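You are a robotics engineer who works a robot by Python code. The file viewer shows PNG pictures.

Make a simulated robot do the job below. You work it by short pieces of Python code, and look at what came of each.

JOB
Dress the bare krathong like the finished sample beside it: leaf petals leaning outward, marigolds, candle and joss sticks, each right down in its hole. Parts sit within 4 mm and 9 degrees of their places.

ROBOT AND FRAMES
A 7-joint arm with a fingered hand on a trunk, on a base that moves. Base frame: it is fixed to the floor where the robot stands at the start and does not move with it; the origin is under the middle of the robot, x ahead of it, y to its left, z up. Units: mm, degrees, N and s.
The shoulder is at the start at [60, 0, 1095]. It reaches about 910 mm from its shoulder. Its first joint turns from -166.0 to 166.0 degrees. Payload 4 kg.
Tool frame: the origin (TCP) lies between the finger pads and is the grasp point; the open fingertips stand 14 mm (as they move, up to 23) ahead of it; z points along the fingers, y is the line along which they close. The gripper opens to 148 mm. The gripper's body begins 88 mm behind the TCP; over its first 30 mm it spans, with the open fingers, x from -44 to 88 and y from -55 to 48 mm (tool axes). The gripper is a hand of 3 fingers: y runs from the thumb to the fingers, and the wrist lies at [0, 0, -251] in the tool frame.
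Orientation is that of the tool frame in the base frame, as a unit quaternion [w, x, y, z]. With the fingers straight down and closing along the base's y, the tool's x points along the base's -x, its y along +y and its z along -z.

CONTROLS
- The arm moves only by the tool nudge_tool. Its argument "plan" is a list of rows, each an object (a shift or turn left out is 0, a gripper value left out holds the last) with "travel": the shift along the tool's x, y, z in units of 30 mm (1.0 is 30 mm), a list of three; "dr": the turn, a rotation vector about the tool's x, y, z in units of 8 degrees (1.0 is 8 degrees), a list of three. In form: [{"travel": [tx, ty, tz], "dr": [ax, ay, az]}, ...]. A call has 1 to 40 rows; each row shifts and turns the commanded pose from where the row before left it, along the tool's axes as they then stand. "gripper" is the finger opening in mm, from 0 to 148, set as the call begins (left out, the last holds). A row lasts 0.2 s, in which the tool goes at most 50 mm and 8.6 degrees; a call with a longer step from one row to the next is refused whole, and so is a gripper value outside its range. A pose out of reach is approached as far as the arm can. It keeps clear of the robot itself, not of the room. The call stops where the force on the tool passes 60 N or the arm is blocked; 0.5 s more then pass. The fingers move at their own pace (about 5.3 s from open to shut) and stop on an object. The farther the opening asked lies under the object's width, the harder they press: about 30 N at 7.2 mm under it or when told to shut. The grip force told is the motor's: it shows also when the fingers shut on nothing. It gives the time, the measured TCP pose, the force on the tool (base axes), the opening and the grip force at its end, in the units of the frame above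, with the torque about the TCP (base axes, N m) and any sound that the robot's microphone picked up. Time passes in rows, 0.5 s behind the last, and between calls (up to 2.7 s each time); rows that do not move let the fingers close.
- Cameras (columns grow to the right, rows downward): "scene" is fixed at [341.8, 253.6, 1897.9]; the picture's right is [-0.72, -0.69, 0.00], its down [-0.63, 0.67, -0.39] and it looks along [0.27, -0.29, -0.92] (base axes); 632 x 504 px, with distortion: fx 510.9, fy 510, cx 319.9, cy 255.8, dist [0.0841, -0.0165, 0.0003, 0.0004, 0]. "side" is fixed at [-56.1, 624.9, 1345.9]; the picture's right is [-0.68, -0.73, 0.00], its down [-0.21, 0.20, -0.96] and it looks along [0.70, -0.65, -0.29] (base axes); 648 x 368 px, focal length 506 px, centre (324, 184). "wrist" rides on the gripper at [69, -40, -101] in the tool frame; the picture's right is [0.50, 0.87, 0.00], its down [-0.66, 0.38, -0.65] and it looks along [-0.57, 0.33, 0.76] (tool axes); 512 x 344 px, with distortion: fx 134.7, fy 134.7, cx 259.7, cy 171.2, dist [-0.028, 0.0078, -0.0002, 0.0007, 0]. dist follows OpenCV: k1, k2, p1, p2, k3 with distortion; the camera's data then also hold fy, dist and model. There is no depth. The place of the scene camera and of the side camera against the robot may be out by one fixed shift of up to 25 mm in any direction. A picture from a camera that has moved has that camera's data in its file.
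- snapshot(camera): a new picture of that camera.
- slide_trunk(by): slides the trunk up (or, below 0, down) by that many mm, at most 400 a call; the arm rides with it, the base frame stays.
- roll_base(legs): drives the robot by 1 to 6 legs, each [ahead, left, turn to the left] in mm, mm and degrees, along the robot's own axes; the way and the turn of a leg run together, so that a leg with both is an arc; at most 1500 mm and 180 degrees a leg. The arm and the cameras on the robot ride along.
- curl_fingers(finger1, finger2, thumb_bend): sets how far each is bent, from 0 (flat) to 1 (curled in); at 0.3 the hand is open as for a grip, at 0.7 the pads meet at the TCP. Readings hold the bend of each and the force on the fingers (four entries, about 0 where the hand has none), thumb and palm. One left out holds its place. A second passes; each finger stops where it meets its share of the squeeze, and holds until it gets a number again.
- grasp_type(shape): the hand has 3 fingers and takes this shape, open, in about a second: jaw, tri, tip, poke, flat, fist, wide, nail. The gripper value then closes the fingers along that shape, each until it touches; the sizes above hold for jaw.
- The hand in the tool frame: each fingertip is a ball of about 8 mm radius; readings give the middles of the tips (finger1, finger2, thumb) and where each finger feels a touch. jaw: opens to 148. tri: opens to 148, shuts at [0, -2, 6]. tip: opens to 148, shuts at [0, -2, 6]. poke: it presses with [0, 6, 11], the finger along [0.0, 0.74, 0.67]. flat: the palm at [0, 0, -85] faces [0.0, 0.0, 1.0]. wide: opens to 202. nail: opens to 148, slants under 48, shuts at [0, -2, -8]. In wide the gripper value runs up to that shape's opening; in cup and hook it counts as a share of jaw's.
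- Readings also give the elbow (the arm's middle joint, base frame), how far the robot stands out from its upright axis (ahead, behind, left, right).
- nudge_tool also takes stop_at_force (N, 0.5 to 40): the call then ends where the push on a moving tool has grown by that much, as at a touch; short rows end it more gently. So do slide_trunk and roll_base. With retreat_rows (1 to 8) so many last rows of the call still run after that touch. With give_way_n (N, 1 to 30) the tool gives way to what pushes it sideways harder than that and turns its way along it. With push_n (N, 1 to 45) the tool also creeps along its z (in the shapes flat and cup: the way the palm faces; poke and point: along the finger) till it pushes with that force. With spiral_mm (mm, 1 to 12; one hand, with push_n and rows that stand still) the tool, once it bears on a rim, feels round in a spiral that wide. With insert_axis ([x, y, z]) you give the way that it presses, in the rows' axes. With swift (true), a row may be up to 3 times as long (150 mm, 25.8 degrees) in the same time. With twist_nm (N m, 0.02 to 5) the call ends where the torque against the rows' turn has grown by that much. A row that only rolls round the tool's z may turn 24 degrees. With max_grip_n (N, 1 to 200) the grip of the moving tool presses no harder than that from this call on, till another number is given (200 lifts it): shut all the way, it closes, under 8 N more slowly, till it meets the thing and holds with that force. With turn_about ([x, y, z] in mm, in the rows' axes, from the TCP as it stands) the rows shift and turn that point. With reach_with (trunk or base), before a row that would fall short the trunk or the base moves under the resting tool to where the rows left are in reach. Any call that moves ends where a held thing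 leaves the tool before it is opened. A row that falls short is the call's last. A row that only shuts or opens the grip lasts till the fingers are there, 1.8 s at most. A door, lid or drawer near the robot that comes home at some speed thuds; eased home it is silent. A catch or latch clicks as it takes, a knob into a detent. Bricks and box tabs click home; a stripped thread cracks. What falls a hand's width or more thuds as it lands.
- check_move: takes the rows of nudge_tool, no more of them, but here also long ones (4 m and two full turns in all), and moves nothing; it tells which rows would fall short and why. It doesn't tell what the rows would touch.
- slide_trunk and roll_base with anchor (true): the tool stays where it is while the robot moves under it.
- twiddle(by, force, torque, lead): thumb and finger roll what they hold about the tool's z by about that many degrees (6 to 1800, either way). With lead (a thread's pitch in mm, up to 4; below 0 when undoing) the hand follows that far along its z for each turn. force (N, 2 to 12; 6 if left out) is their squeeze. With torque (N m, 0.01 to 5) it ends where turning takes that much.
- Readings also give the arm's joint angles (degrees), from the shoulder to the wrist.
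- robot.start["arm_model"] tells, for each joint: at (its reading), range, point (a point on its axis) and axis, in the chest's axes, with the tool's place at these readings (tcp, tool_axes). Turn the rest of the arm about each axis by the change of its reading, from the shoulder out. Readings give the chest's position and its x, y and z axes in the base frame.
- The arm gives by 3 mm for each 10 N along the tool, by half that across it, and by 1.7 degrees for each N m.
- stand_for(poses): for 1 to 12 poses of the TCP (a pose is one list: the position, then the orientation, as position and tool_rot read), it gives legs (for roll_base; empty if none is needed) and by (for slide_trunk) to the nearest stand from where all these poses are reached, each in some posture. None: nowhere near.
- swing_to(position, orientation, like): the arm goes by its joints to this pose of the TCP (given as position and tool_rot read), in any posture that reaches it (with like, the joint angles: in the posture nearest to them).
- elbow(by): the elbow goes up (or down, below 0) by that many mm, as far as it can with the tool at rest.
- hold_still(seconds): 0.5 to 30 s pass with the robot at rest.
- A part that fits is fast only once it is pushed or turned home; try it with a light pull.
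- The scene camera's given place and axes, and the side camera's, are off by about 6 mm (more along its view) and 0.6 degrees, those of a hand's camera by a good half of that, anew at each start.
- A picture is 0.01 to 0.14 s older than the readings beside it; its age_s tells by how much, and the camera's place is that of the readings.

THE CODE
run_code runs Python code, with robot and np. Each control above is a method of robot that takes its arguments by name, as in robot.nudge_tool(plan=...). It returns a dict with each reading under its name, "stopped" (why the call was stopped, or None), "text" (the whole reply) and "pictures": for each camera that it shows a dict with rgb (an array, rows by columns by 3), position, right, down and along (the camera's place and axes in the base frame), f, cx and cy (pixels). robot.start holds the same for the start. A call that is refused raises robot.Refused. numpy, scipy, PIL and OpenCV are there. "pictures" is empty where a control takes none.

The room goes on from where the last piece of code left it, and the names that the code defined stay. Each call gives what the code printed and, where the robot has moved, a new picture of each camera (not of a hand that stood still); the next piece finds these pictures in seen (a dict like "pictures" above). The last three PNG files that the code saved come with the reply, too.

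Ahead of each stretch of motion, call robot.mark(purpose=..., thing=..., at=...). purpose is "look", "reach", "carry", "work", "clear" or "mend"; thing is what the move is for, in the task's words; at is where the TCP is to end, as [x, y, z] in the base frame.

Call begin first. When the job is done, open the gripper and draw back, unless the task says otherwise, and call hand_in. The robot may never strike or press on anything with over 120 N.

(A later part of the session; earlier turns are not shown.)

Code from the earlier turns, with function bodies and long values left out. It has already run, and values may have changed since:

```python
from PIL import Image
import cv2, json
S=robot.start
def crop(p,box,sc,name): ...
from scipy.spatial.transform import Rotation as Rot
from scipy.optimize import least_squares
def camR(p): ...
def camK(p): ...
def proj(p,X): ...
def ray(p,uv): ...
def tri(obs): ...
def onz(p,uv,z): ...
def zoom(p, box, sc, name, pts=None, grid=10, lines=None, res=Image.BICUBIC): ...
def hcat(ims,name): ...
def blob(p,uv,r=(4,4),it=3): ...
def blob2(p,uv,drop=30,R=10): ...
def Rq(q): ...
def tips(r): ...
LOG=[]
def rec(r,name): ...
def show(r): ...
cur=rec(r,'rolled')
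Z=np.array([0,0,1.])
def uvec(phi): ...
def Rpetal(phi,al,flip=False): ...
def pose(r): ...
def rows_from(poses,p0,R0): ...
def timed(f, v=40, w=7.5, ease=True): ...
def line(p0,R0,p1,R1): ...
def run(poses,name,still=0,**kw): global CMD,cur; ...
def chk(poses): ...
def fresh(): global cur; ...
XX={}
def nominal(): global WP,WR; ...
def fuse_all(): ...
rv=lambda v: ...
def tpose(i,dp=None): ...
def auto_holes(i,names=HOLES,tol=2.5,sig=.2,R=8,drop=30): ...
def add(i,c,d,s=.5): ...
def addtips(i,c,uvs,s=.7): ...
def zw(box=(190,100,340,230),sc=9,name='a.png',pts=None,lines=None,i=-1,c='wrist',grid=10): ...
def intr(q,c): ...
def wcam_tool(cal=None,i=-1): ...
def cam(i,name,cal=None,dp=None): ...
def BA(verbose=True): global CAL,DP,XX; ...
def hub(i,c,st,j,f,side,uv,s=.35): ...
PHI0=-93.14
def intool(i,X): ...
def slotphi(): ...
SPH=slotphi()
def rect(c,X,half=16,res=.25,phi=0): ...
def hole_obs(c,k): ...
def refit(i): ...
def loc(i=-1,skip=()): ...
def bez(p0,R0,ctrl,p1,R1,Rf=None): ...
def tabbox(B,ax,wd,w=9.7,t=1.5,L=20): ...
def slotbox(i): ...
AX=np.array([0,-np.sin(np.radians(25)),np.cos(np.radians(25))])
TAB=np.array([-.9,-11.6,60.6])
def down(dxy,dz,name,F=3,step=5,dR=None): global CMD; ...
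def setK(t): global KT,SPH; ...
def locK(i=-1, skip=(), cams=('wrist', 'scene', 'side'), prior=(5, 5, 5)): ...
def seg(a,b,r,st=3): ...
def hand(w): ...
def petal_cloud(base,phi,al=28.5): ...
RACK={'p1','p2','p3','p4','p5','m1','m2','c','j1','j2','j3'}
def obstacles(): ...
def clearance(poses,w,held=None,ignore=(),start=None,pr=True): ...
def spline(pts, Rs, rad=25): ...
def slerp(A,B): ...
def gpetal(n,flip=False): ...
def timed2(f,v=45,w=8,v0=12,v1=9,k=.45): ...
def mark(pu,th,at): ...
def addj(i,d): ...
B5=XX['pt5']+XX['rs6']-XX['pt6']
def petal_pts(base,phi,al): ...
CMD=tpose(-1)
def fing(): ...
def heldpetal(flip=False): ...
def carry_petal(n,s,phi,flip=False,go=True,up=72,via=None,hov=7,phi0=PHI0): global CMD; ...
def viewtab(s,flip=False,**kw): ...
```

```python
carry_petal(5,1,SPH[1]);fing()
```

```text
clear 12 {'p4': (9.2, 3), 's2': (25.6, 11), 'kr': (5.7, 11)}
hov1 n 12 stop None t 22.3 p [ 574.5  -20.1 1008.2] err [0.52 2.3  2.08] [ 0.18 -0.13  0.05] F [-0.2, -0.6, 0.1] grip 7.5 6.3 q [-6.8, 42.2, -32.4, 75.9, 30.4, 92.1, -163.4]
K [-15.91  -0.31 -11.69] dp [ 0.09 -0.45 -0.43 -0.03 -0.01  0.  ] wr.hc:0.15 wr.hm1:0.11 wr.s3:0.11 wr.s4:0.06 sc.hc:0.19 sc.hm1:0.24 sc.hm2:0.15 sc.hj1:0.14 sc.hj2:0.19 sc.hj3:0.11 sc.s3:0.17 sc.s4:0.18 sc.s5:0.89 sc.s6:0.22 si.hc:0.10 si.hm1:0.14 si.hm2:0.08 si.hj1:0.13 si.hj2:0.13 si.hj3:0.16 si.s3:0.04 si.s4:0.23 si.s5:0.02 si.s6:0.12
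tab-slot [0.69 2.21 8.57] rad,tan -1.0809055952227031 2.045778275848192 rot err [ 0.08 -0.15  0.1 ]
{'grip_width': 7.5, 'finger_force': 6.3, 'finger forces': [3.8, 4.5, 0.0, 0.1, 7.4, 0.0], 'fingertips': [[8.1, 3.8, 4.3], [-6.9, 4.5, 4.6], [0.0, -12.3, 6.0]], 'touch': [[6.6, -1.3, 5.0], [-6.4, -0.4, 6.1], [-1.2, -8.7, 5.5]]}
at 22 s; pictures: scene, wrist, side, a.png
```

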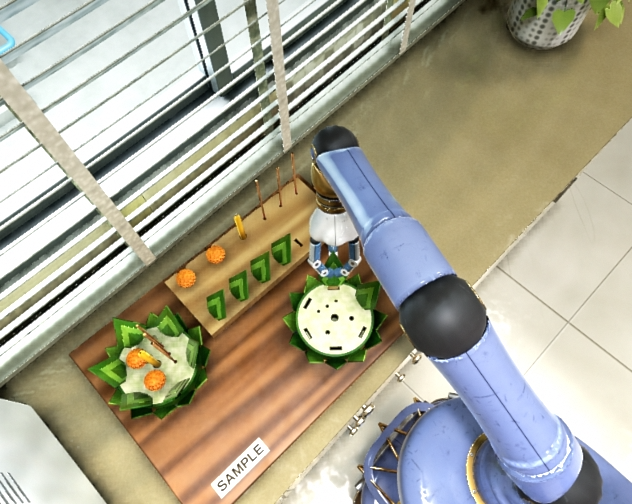

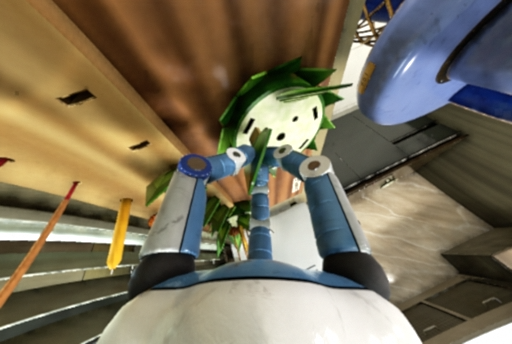

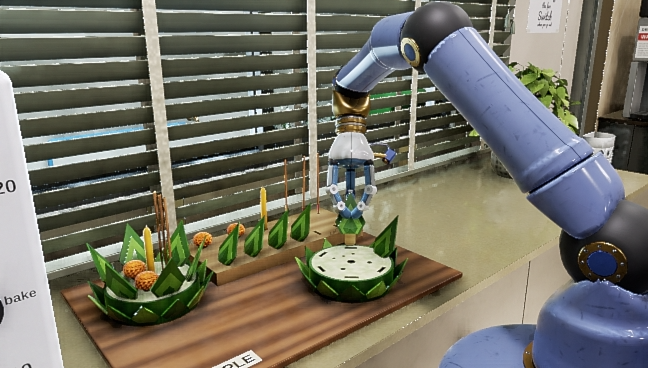

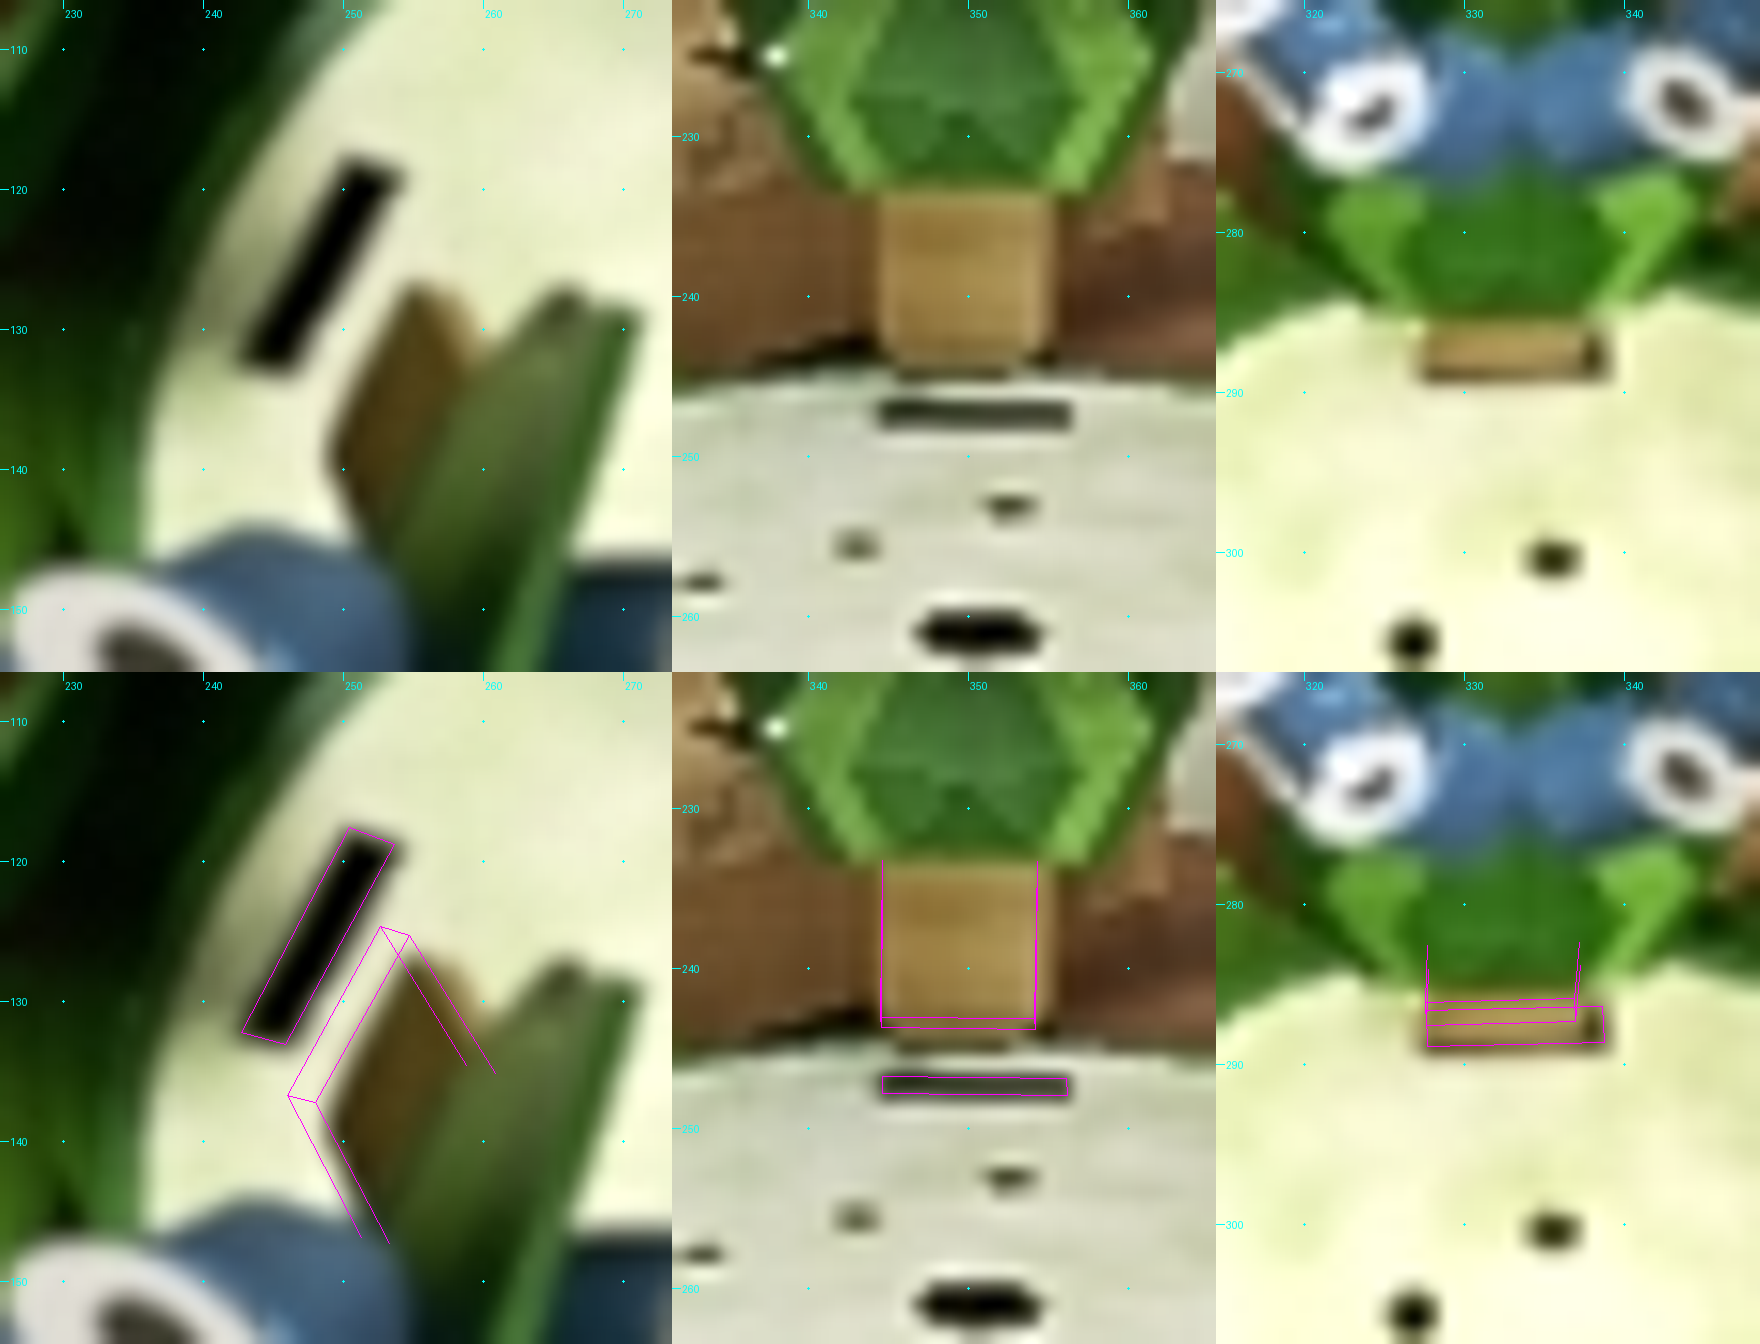

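```python
from scipy.spatial import ConvexHull
PIV=np.array([0,-3.5,5.5])
def tabverts(flip=False):
    sg=-1 if flip else 1;ax=AX*[1,sg,1];n=np.cross(ax,[1,0,0]);top=np.array([0,-3.5,42.5]);V=[]
    for L,w,t in((0,10,1.5),(16.5,10,1.5),(20,7.5,.6)):
        V+=[top+ax*L+np.array([a*w,0,0])+n*b*t for a,b in((1,1),(1,-1),(-1,-1),(-1,1))]
    return np.array(V),top+ax*20
def xf(x,V): return (np.array(V)-PIV)@rv(x[3:6]).T+PIV+x[:3]
def hull2(uv): return uv[ConvexHull(uv).vertices]
def sdist(uv,pts):
    E=ConvexHull(uv).equations;return (pts@E[:,:2].T+E[:,2]).max(1)
def edgepts(c,box,frac=.5):
    g=c['rgb'][box[1]:box[3],box[0]:box[2]].astype(np.float32)[...,2]
    G=cv2.resize(g,None,fx=8,fy=8,interpolation=cv2.INTER_CUBIC);G=cv2.GaussianBlur(G,(0,0),2)
    E=cv2.Canny(cv2.Sobel(G*10,cv2.CV_32F,1,0).astype(np.int16),cv2.Sobel(G*10,cv2.CV_32F,0,1).astype(np.int16),230,330,L2gradient=True)
    y,x=np.nonzero(E);gx=cv2.Sobel(G,cv2.CV_32F,1,0)[y,x];gy=cv2.Sobel(G,cv2.CV_32F,0,1)[y,x];n=np.c_[gx,gy];n/=np.linalg.norm(n,axis=1)[:,None]
    return np.c_[(x+.5)/8-.5+box[0],(y+.5)/8-.5+box[1]],n
def fit_tab(s,x0,flip=False,extra=(),prior0=None,img=True):
    global PX
    wc=wcam_tool();V,B=tabverts(flip);p,R=tpose(-1);x=np.array(x0,float);pr=np.r_[x[:3],0,0,0] if prior0 is None else np.array(prior0,float)
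    pts,nr=edgepts(wc,(235,112,285,150))
    for tol in(2,1.2,.9):
        uv=proj(wc,xf(x,V));E=ConvexHull(uv).equations;D=pts@E[:,:2].T+E[:,2];j=D.argmax(1)
        topn=uv[:4].mean(0)-uv[8:].mean(0);wd=uv[0]-uv[3];tn=np.array([-wd[1],wd[0]]);tn*=np.sign(tn@topn)/np.linalg.norm(tn)
        m=(abs(D.max(1))<tol)&((nr*E[j,:2]).sum(1)>.85)&((pts-uv[:4].mean(0))@tn<-2.5)
        def f(x):
            r=[sdist(proj(wc,xf(x,V)),pts[m])/(.25*np.sqrt(max(m.sum(),8)/8)),(x-pr)/[.8,.4,.7,3,2,1.5]]
            for c,q,uvq,sg in extra:
                e=proj(cam(-1,c),p+R@xf(x,q))[0]-np.array(uvq,float);r.append(np.nan_to_num(e)/sg)
            return np.concatenate(r)
        x=least_squares(f,x,loss='soft_l1').x
    PX=x;Bw=p+R@xf(x,B);d=Bw-XX['s%d'%s];er=np.degrees(Rot.from_matrix(R@rv(x[3:])@Rpetal(SPH[s],25,flip).T).as_rotvec())
    print('x',x,'n',m.sum(),'rms',np.std(sdist(proj(wc,xf(x,V)),pts[m])).round(2),'tab-slot',d,'rad,tan',(d@uvec(SPH[s])).round(2),(d@uvec(SPH[s]+90)).round(2),'rot err',er)
    ims=[];W=p+xf(x,V)@R.T;out=p+xf(x,[(15,-3.5,42.5),(28.5,-3.5,20.5),(0,-3.5,-39),(-28.5,-3.5,20.5),(-15,-3.5,42.5)])@R.T
    for c,hw,hh,sc in(('wrist',25,45,14),('side',17,25,16),('scene',17,25,16)):
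        cc=cam(-1,c);u,v=proj(cc,Bw)[0].round().astype(int);v+=26 if c=='wrist' else -10;u+=5 if c=='wrist' else 0;h=hull2(proj(cc,W))
        ims.append(zoom(cc,(u-hw,v-hh,u+hw,v+hh),sc,None,lines=[np.vstack([h,h[:1]]),proj(cc,slotbox(s)),proj(cc,out)]))
    hcat(ims,'a.png');return d,er,Bw
d,er,Bw=fit_tab(1,[0,0,0,-3,0,0])
```

```text
x [-0.19  0.12  0.04 -3.15 -0.8  -1.21] n 285 rms 0.25 tab-slot [-1.09  4.3   9.37] rad,tan -3.82 2.25 rot err [3.19 1.2  0.86]
at 22 s; pictures: a.png
```

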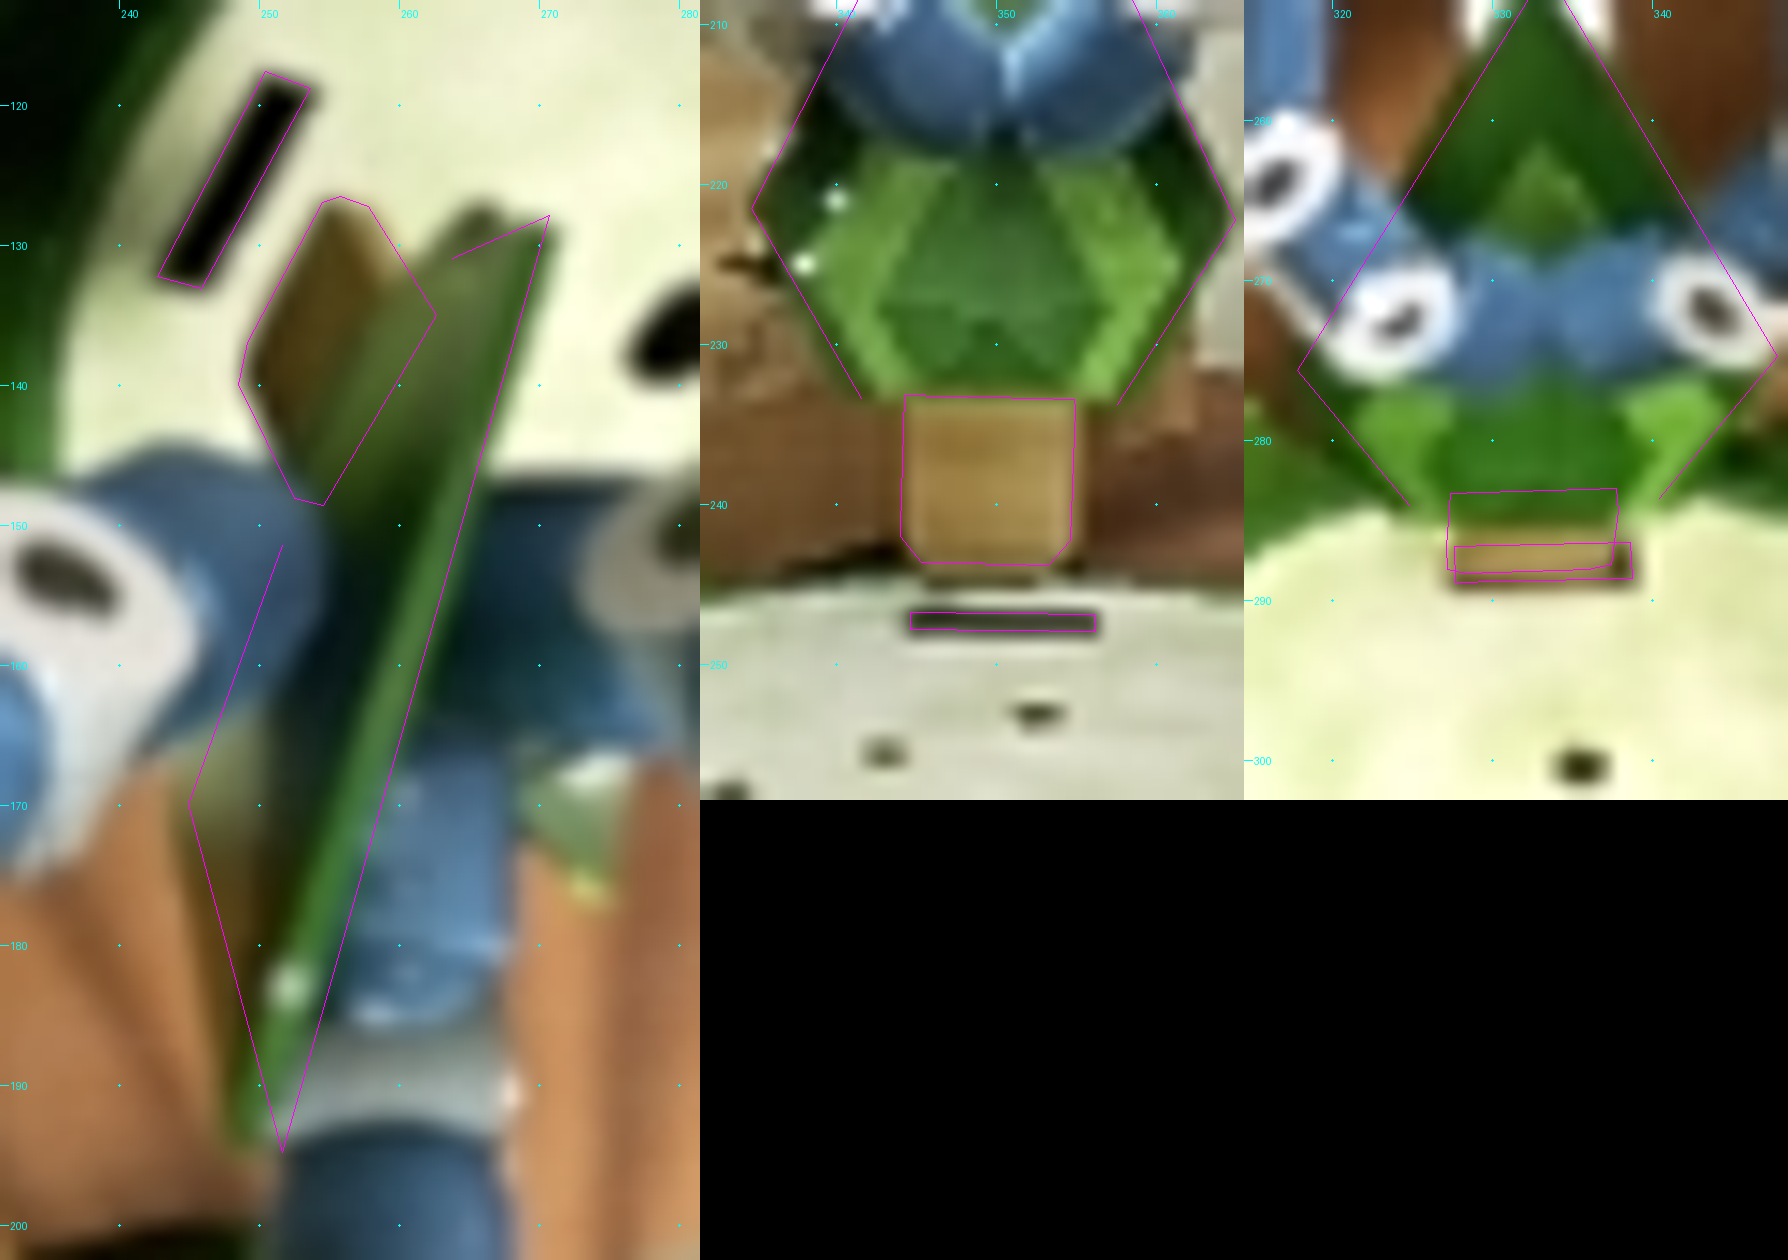

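```python
def tabverts(flip=False):
    sg=-1 if flip else 1;ax=AX*[1,sg,1];n=np.cross(ax,[1,0,0]);top=np.array([0,-3.5,42.5]);V=[]
    for L,w,t in((0,10,1.5),(17.5,10,1.5),(21,7.5,.6)):
        V+=[top+ax*L+np.array([a*w,0,0])+n*b*t for a,b in((1,1),(1,-1),(-1,-1),(-1,1))]
    return np.array(V),top+ax*21
TIPL=(0,-3.5,-38.5);SHN=(28,-3.5,20.5);TAB=tabverts()[1];print(TAB)
d,er,Bw=fit_tab(1,PX,prior0=np.zeros(6),extra=[('wrist',TIPL,(248.8,195),.6),('wrist',SHN,(270.3,128.4),.8),('side',TAB,(349.8,244.4),.3)])
```

```text
[  0.   -12.37  61.53]
x [-1.09 -0.3   0.08 -4.15  0.02 -1.01] n 283 rms 0.26 tab-slot [-1.47  4.8   8.47] rad,tan -4.44 2.34 rot err [3.31 2.49 1.03]
at 22 s; pictures: a.png
```

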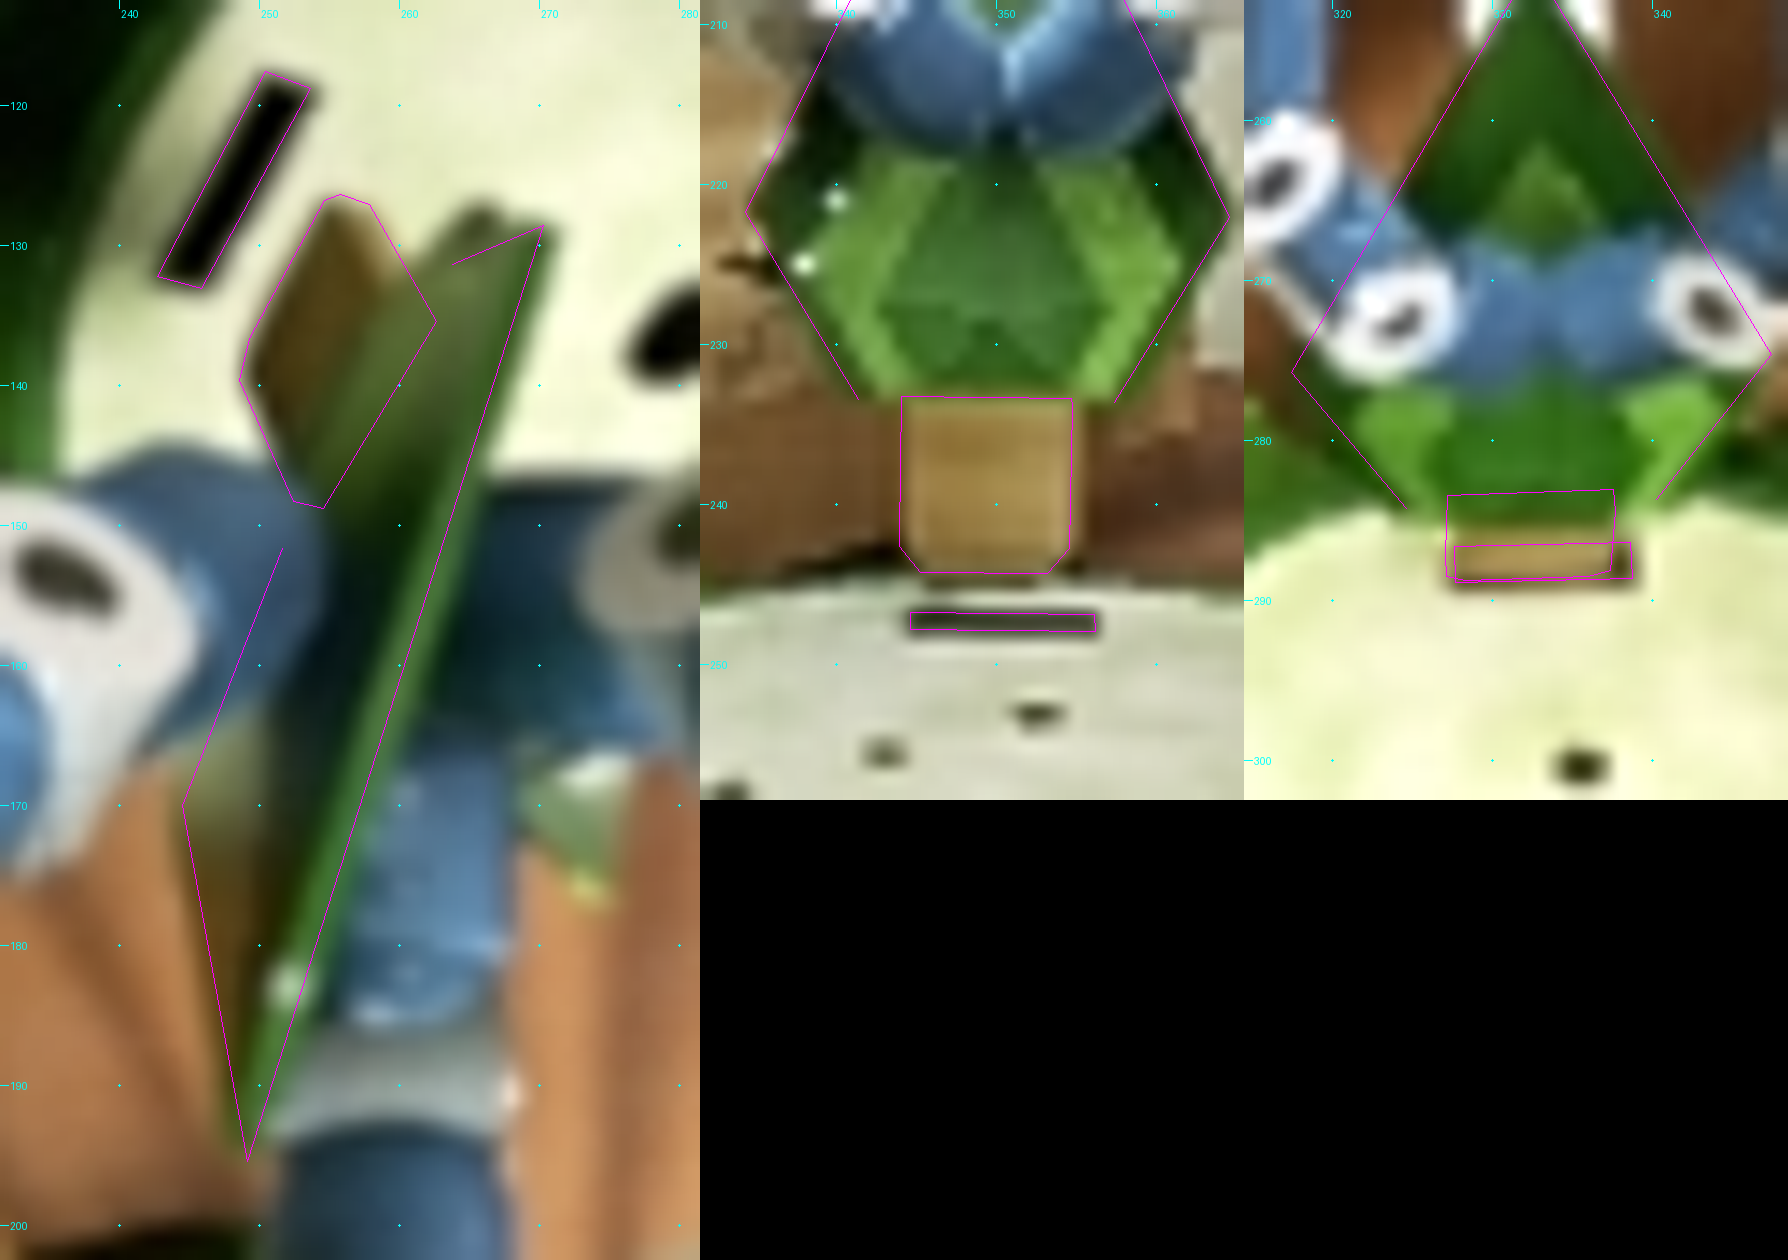

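```python
def adjust(Bw,target,er,name,n=2,**kw):
    global CMD
    CMD=tpose(-1);p,R=CMD;D=rv(-np.array(er,float));p1=np.array(target)+D@(p-Bw);f=line(p,R,p1,D@R)
    return run([f((k+1)/n) for k in range(n)],name,**kw)
adjust(Bw,XX['s1']+Z*2.5+.4*uvec(SPH[1]+90),er*.8,'adj1')
locK(skip=['s1']);d,er,Bw=fit_tab(1,PX,prior0=PX)
```

```text
adj1 n 2 stop None t 23.2 p [ 573.2  -24.9 1002. ] err [-0.72 -2.73 -0.7 ] [0.   0.23 0.3 ] F [0.2, -0.3, 0.0] grip 7.5 6.1 q [-8.6, 40.6, -33.3, 79.2, 29.2, 87.8, -162.9]
K [-15.89  -0.34 -11.67] dp [ 0.09  0.1   0.04  0.01  0.01 -0.02] wr.hm1:0.11 wr.s3:0.14 sc.hc:0.17 sc.hm1:0.27 sc.hm2:0.13 sc.hj1:0.15 sc.hj2:0.20 sc.hj3:0.11 sc.s3:0.16 sc.s4:0.16 sc.s5:0.88 sc.s6:0.23 si.hc:0.10 si.hm1:0.12 si.hm2:0.10 si.hj1:0.11 si.hj2:0.15 si.hj3:0.19 si.s3:0.03 si.s4:0.24 si.s5:0.00 si.s6:0.12
x [-0.87 -0.32  0.24 -1.67  1.71  0.01] n 307 rms 0.29 tab-slot [-0.04 -4.52  0.81] rad,tan 3.18 -3.21 rot err [-2.47  0.34  0.16]
at 23 s; pictures: scene, wrist, side, a.png
```

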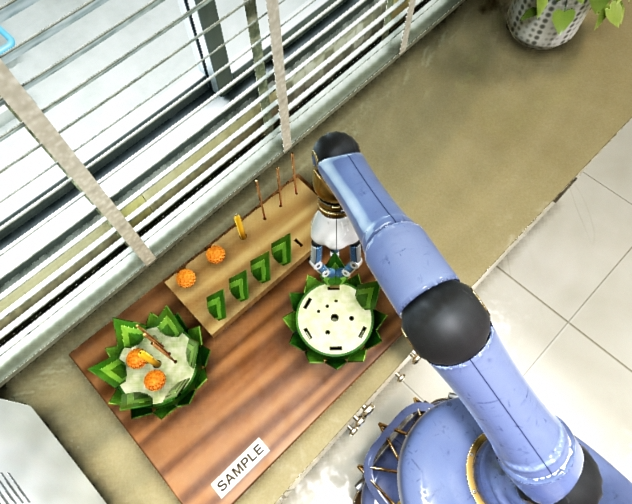

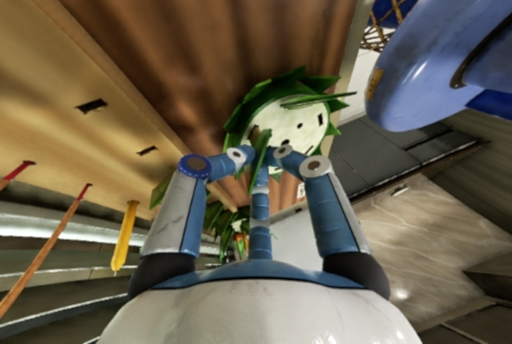

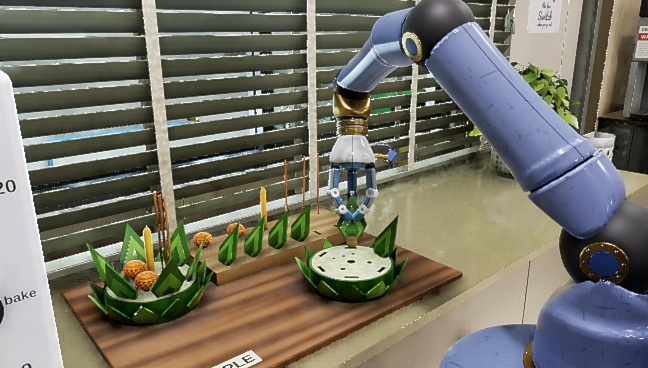

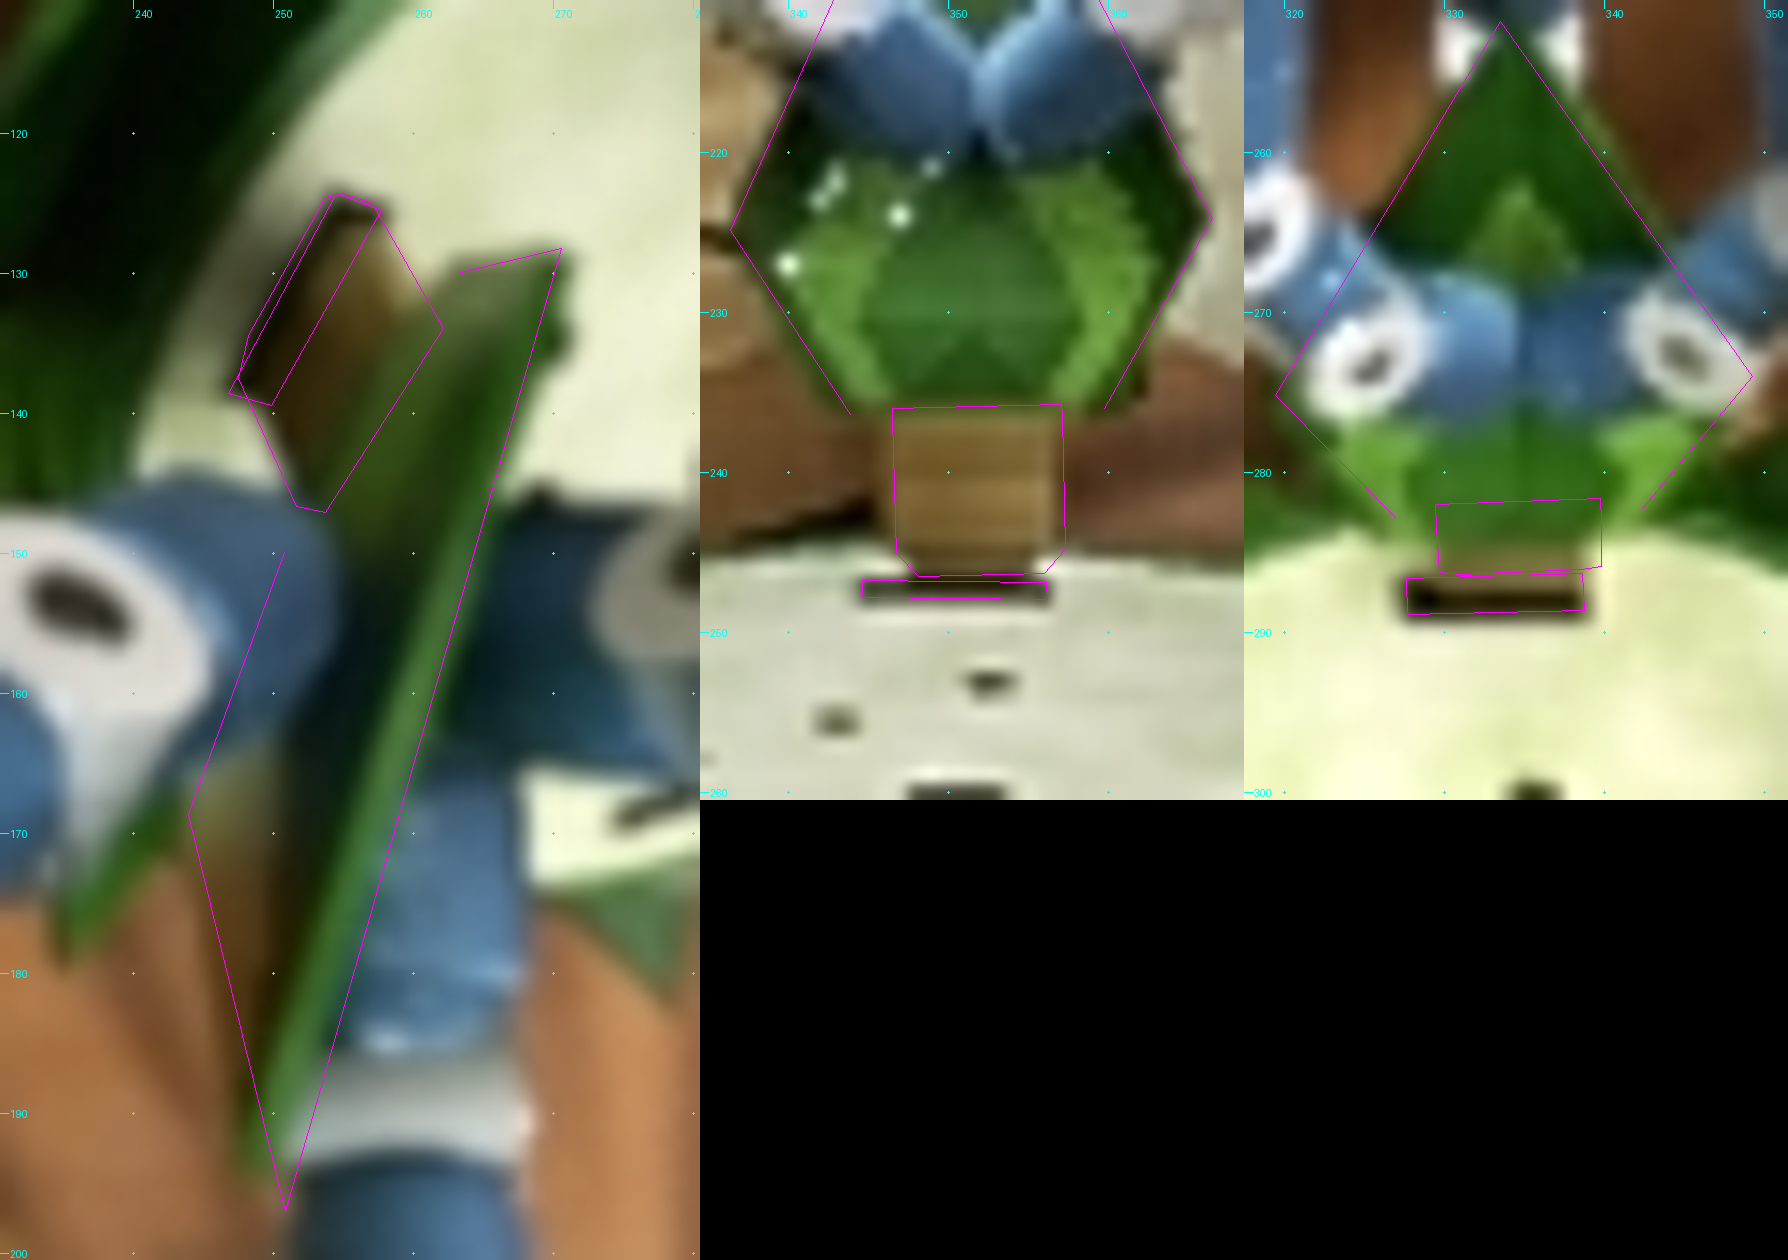

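```python
PX=np.array([-.8,-.3,.08,-4.15,.3,-1.0])
def tabstate(s,flip=False,img=True):
    V,B=tabverts(flip);p,R=tpose(-1);x=PX
    Bw=p+R@xf(x,B);d=Bw-XX['s%d'%s];er=np.degrees(Rot.from_matrix(R@rv(x[3:])@Rpetal(SPH[s],25,flip).T).as_rotvec())
    print('tab-slot',d,'rad,tan',(d@uvec(SPH[s])).round(2),(d@uvec(SPH[s]+90)).round(2),'rot err',er)
    ims=[];W=p+xf(x,V)@R.T;out=p+xf(x,[(15,-3.5,42.5),(28,-3.5,20.5),TIPL,(-28,-3.5,20.5),(-15,-3.5,42.5)])@R.T
    for c,hw,hh,sc in(('wrist',25,43,10),('side',20,28,15),('scene',20,28,15)):
        cc=cam(-1,c);u,v=proj(cc,Bw)[0].round().astype(int);v+=26 if c=='wrist' else -12;u+=5 if c=='wrist' else 0;h=hull2(proj(cc,W))
        ims.append(zoom(cc,(u-hw,v-hh,u+hw,v+hh),sc,None,lines=[np.vstack([h,h[:1]]),proj(cc,slotbox(s)),proj(cc,out)]))
    if img:hcat(ims,'a.png')
    return d,er,Bw
d,er,Bw=tabstate(1)
AM=S['arm_model']
def FK(q,chest):
    R=np.eye(3);t=np.zeros(3);ax=[];pt=[]
    for k in range(7):
        a=R@np.array(AM['axis'][k]);a/=np.linalg.norm(a);c=R@np.array(AM['point'][k])+t;ax.append(a);pt.append(c+chest)
        D=rv(a*(q[k]-AM['at'][k]));R=D@R;t=D@(t-c)+c
    p=R@np.array(AM['tcp'])+t+chest
    J=np.array([np.r_[np.cross(a,p-c)*np.pi/180,a] for a,c in zip(ax,pt)]).T
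    return p,R@np.array(AM['tool_axes']).T,J
for i,e in enumerate(LOG):
    if i>1: print(i,e['name'],'fk-vis',FK(e['joint angles'],np.array([54.8,24.3,1094.8]))[0]-tpose(i)[0],'read-vis',pose(e)[0]-tpose(i)[0],'vis-cmd',tpose(i)[0]-e['cmd'][0],e['chest position'])
```

```text
tab-slot [-0.64 -1.85  1.6 ] rad,tan 0.86 -1.76 rot err [0.48 0.87 0.52]
2 way1 fk-vis [0.82 0.83 0.49] read-vis [ 1.07  0.37 -0.14] vis-cmd [-1.67  0.79  0.67] [54.4, 24.3, 1095.1]
3 pre6 fk-vis [ 1.14 -0.59 -0.19] read-vis [ 1.3   0.08 -0.54] vis-cmd [0.12 0.12 0.  ] [54.7, 24.2, 1094.9]
4 at6 fk-vis [ 0.31  0.77 -1.11] read-vis [0.55 0.5  0.34] vis-cmd [-1.82 -0.68  0.8 ] [54.9, 24.1, 1094.9]
5 shut6 fk-vis [ 0.68  0.45 -1.5 ] read-vis [0.5  0.35 0.38] vis-cmd [-1.87 -0.63  1.06] [54.8, 24.2, 1094.9]
6 lift6a fk-vis [ 0.73  0.06 -0.74] read-vis [-0.77  0.3  -0.15] vis-cmd [-1.82  0.41  0.51] [54.8, 24.3, 1094.9]
7 lift6b fk-vis [ 0.53 -0.61 -1.03] read-vis [-0.44 -0.34 -0.3 ] vis-cmd [-3.05 -0.05  0.46] [54.8, 24.3, 1094.9]
8 hov2 fk-vis [ 1.49  0.15 -0.01] read-vis [0.02 0.79 0.04] vis-cmd [-2.76  1.35  0.32] [54.6, 24.3, 1094.8]
9 ins2 fk-vis [ 0.99 -0.31  0.53] read-vis [-0.22  1.32 -0.67] vis-cmd [ 1.83 -0.88  0.22] [54.8, 24.3, 1094.8]
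10 back2 fk-vis [ 0.47 -0.04 -0.72] read-vis [0.14 0.16 0.78] vis-cmd [ 0.13 -0.75  1.79] [54.8, 24.4, 1094.8]
11 at5 fk-vis [ 1.07  0.62 -0.36] read-vis [-0.27  0.18  0.88] vis-cmd [-0.38 -2.12 -1.71] [54.8, 24.3, 1094.9]
12 shut5 fk-vis [ 1.06  0.48 -0.21] read-vis [ 0.36 -1.31 -0.89] vis-cmd [-0.71  0.32  1.21] [54.8, 24.3, 1094.5]
13 shut5b fk-vis [ 0.63  0.13 -0.5 ] read-vis [ 0.35 -1.25 -0.8 ] vis-cmd [-0.7   0.55  1.12] [54.8, 24.3, 1094.5]
14 hov1 fk-vis [ 0.66 -0.45  0.22] read-vis [0.07 0.25 0.48] vis-cmd [0.45 2.04 1.6 ] [54.8, 24.4, 1095.0]
15 adj1 fk-vis [0.12 0.02 0.2 ] read-vis [-0.48 -1.01  0.25] vis-cmd [-0.25 -1.72 -0.94] [54.9, 24.2, 1095.0]
at 23 s; pictures: a.png
```

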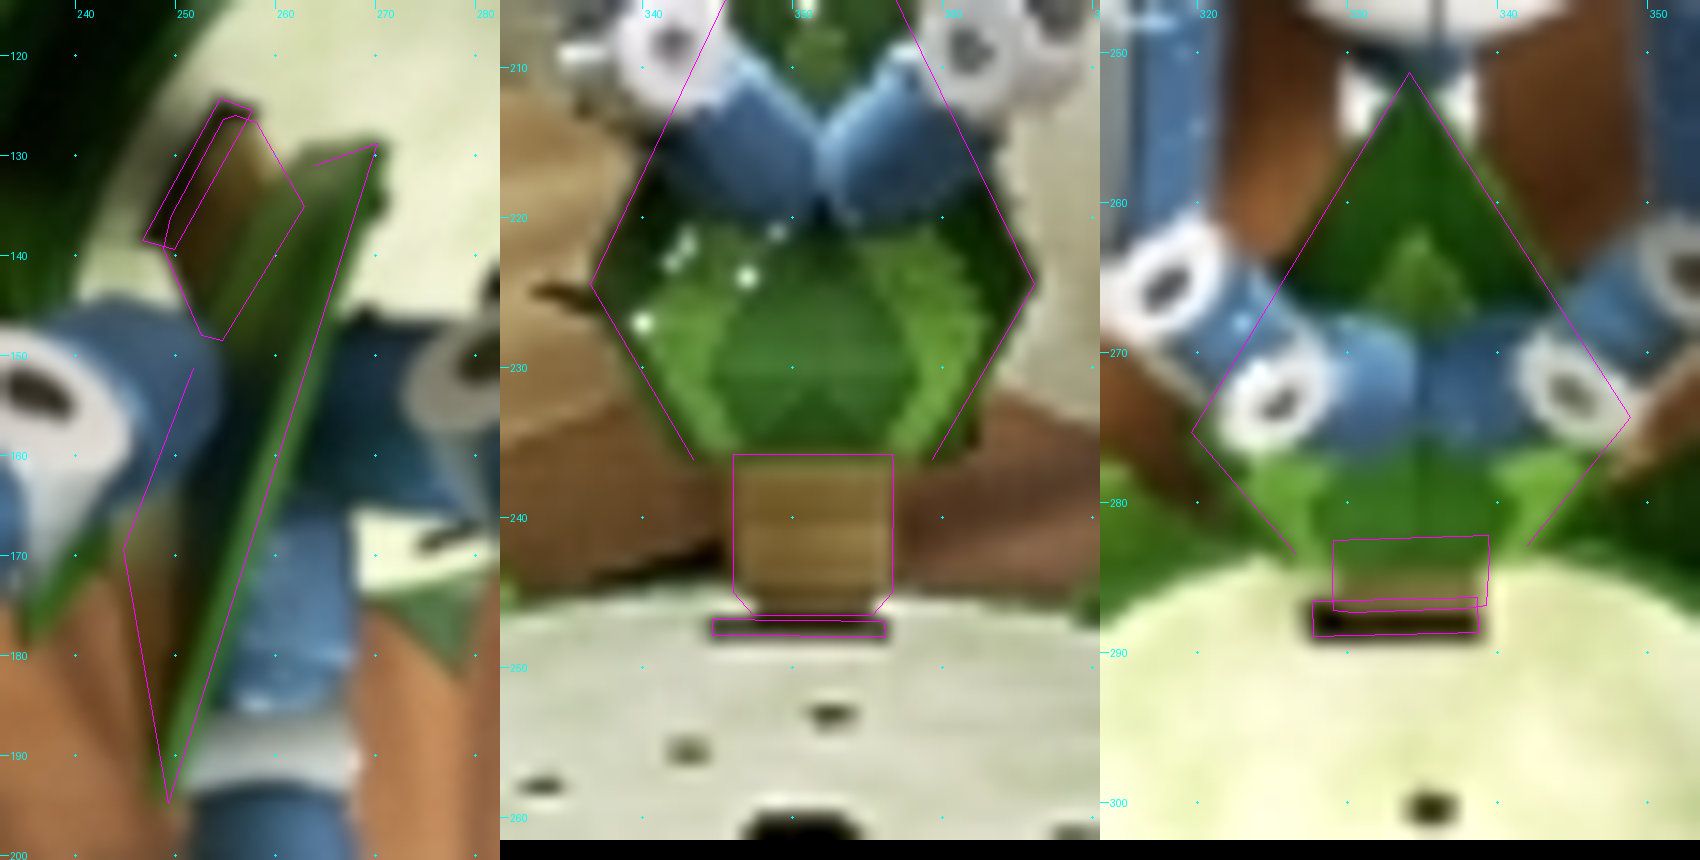

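```python
def down(dxy,dz,name,F=2.5,step=4.5,first=1.):
    global CMD
    CMD=tpose(-1);p0,R0=CMD;q=p0+np.r_[dxy[:2],0]
    n=int(np.ceil((dz-first)/step))
    return run([(q-Z*first,R0)]+[(q-Z*(first+(dz-first)*(k+1)/n),R0) for k in range(n)],name,stop_at_force=F)
down([.4,1.6],10,'ins1a');locK(skip=['s1']);d,er,Bw=tabstate(1);fing()
```

```text
ins1a n 3 stop None t 24.2 p [574.  -21.7 992.6] err [-0.08  0.59  0.85] [0.01 0.06 0.11] F [-1.1, 0.0, -0.2] grip 7.5 5.6 q [-8.5, 41.5, -32.7, 79.5, 29.5, 86.7, -163.0]
K [-15.93  -0.31 -11.67] dp [ 0.51 -0.35 -0.62 -0.02 -0.01 -0.02] wr.hm1:0.12 wr.hj1:0.17 wr.s3:0.09 sc.hc:0.20 sc.hm1:0.24 sc.hm2:0.16 sc.hj1:0.14 sc.hj2:0.19 sc.hj3:0.09 sc.s3:0.19 sc.s4:0.16 sc.s5:0.90 sc.s6:0.22 si.hc:0.11 si.hm1:0.14 si.hm2:0.10 si.hj1:0.13 si.hj2:0.13 si.hj3:0.18 si.s3:0.03 si.s4:0.25 si.s5:0.01 si.s6:0.09
tab-slot [ 0.47  0.61 -8.61] rad,tan -0.1 0.77 rot err [0.47 0.95 0.6 ]
{'grip_width': 7.5, 'finger_force': 5.6, 'finger forces': [4.0, 4.6, 0.1, 0.0, 7.3, 0.1], 'fingertips': [[8.1, 3.8, 4.3], [-6.9, 4.5, 4.6], [0.0, -12.3, 6.0]], 'touch': [[5.7, -1.4, 6.5], [-6.4, -0.1, 7.3], [-0.9, -8.2, 5.9]]}
at 24 s; pictures: scene, wrist, side, a.png
```

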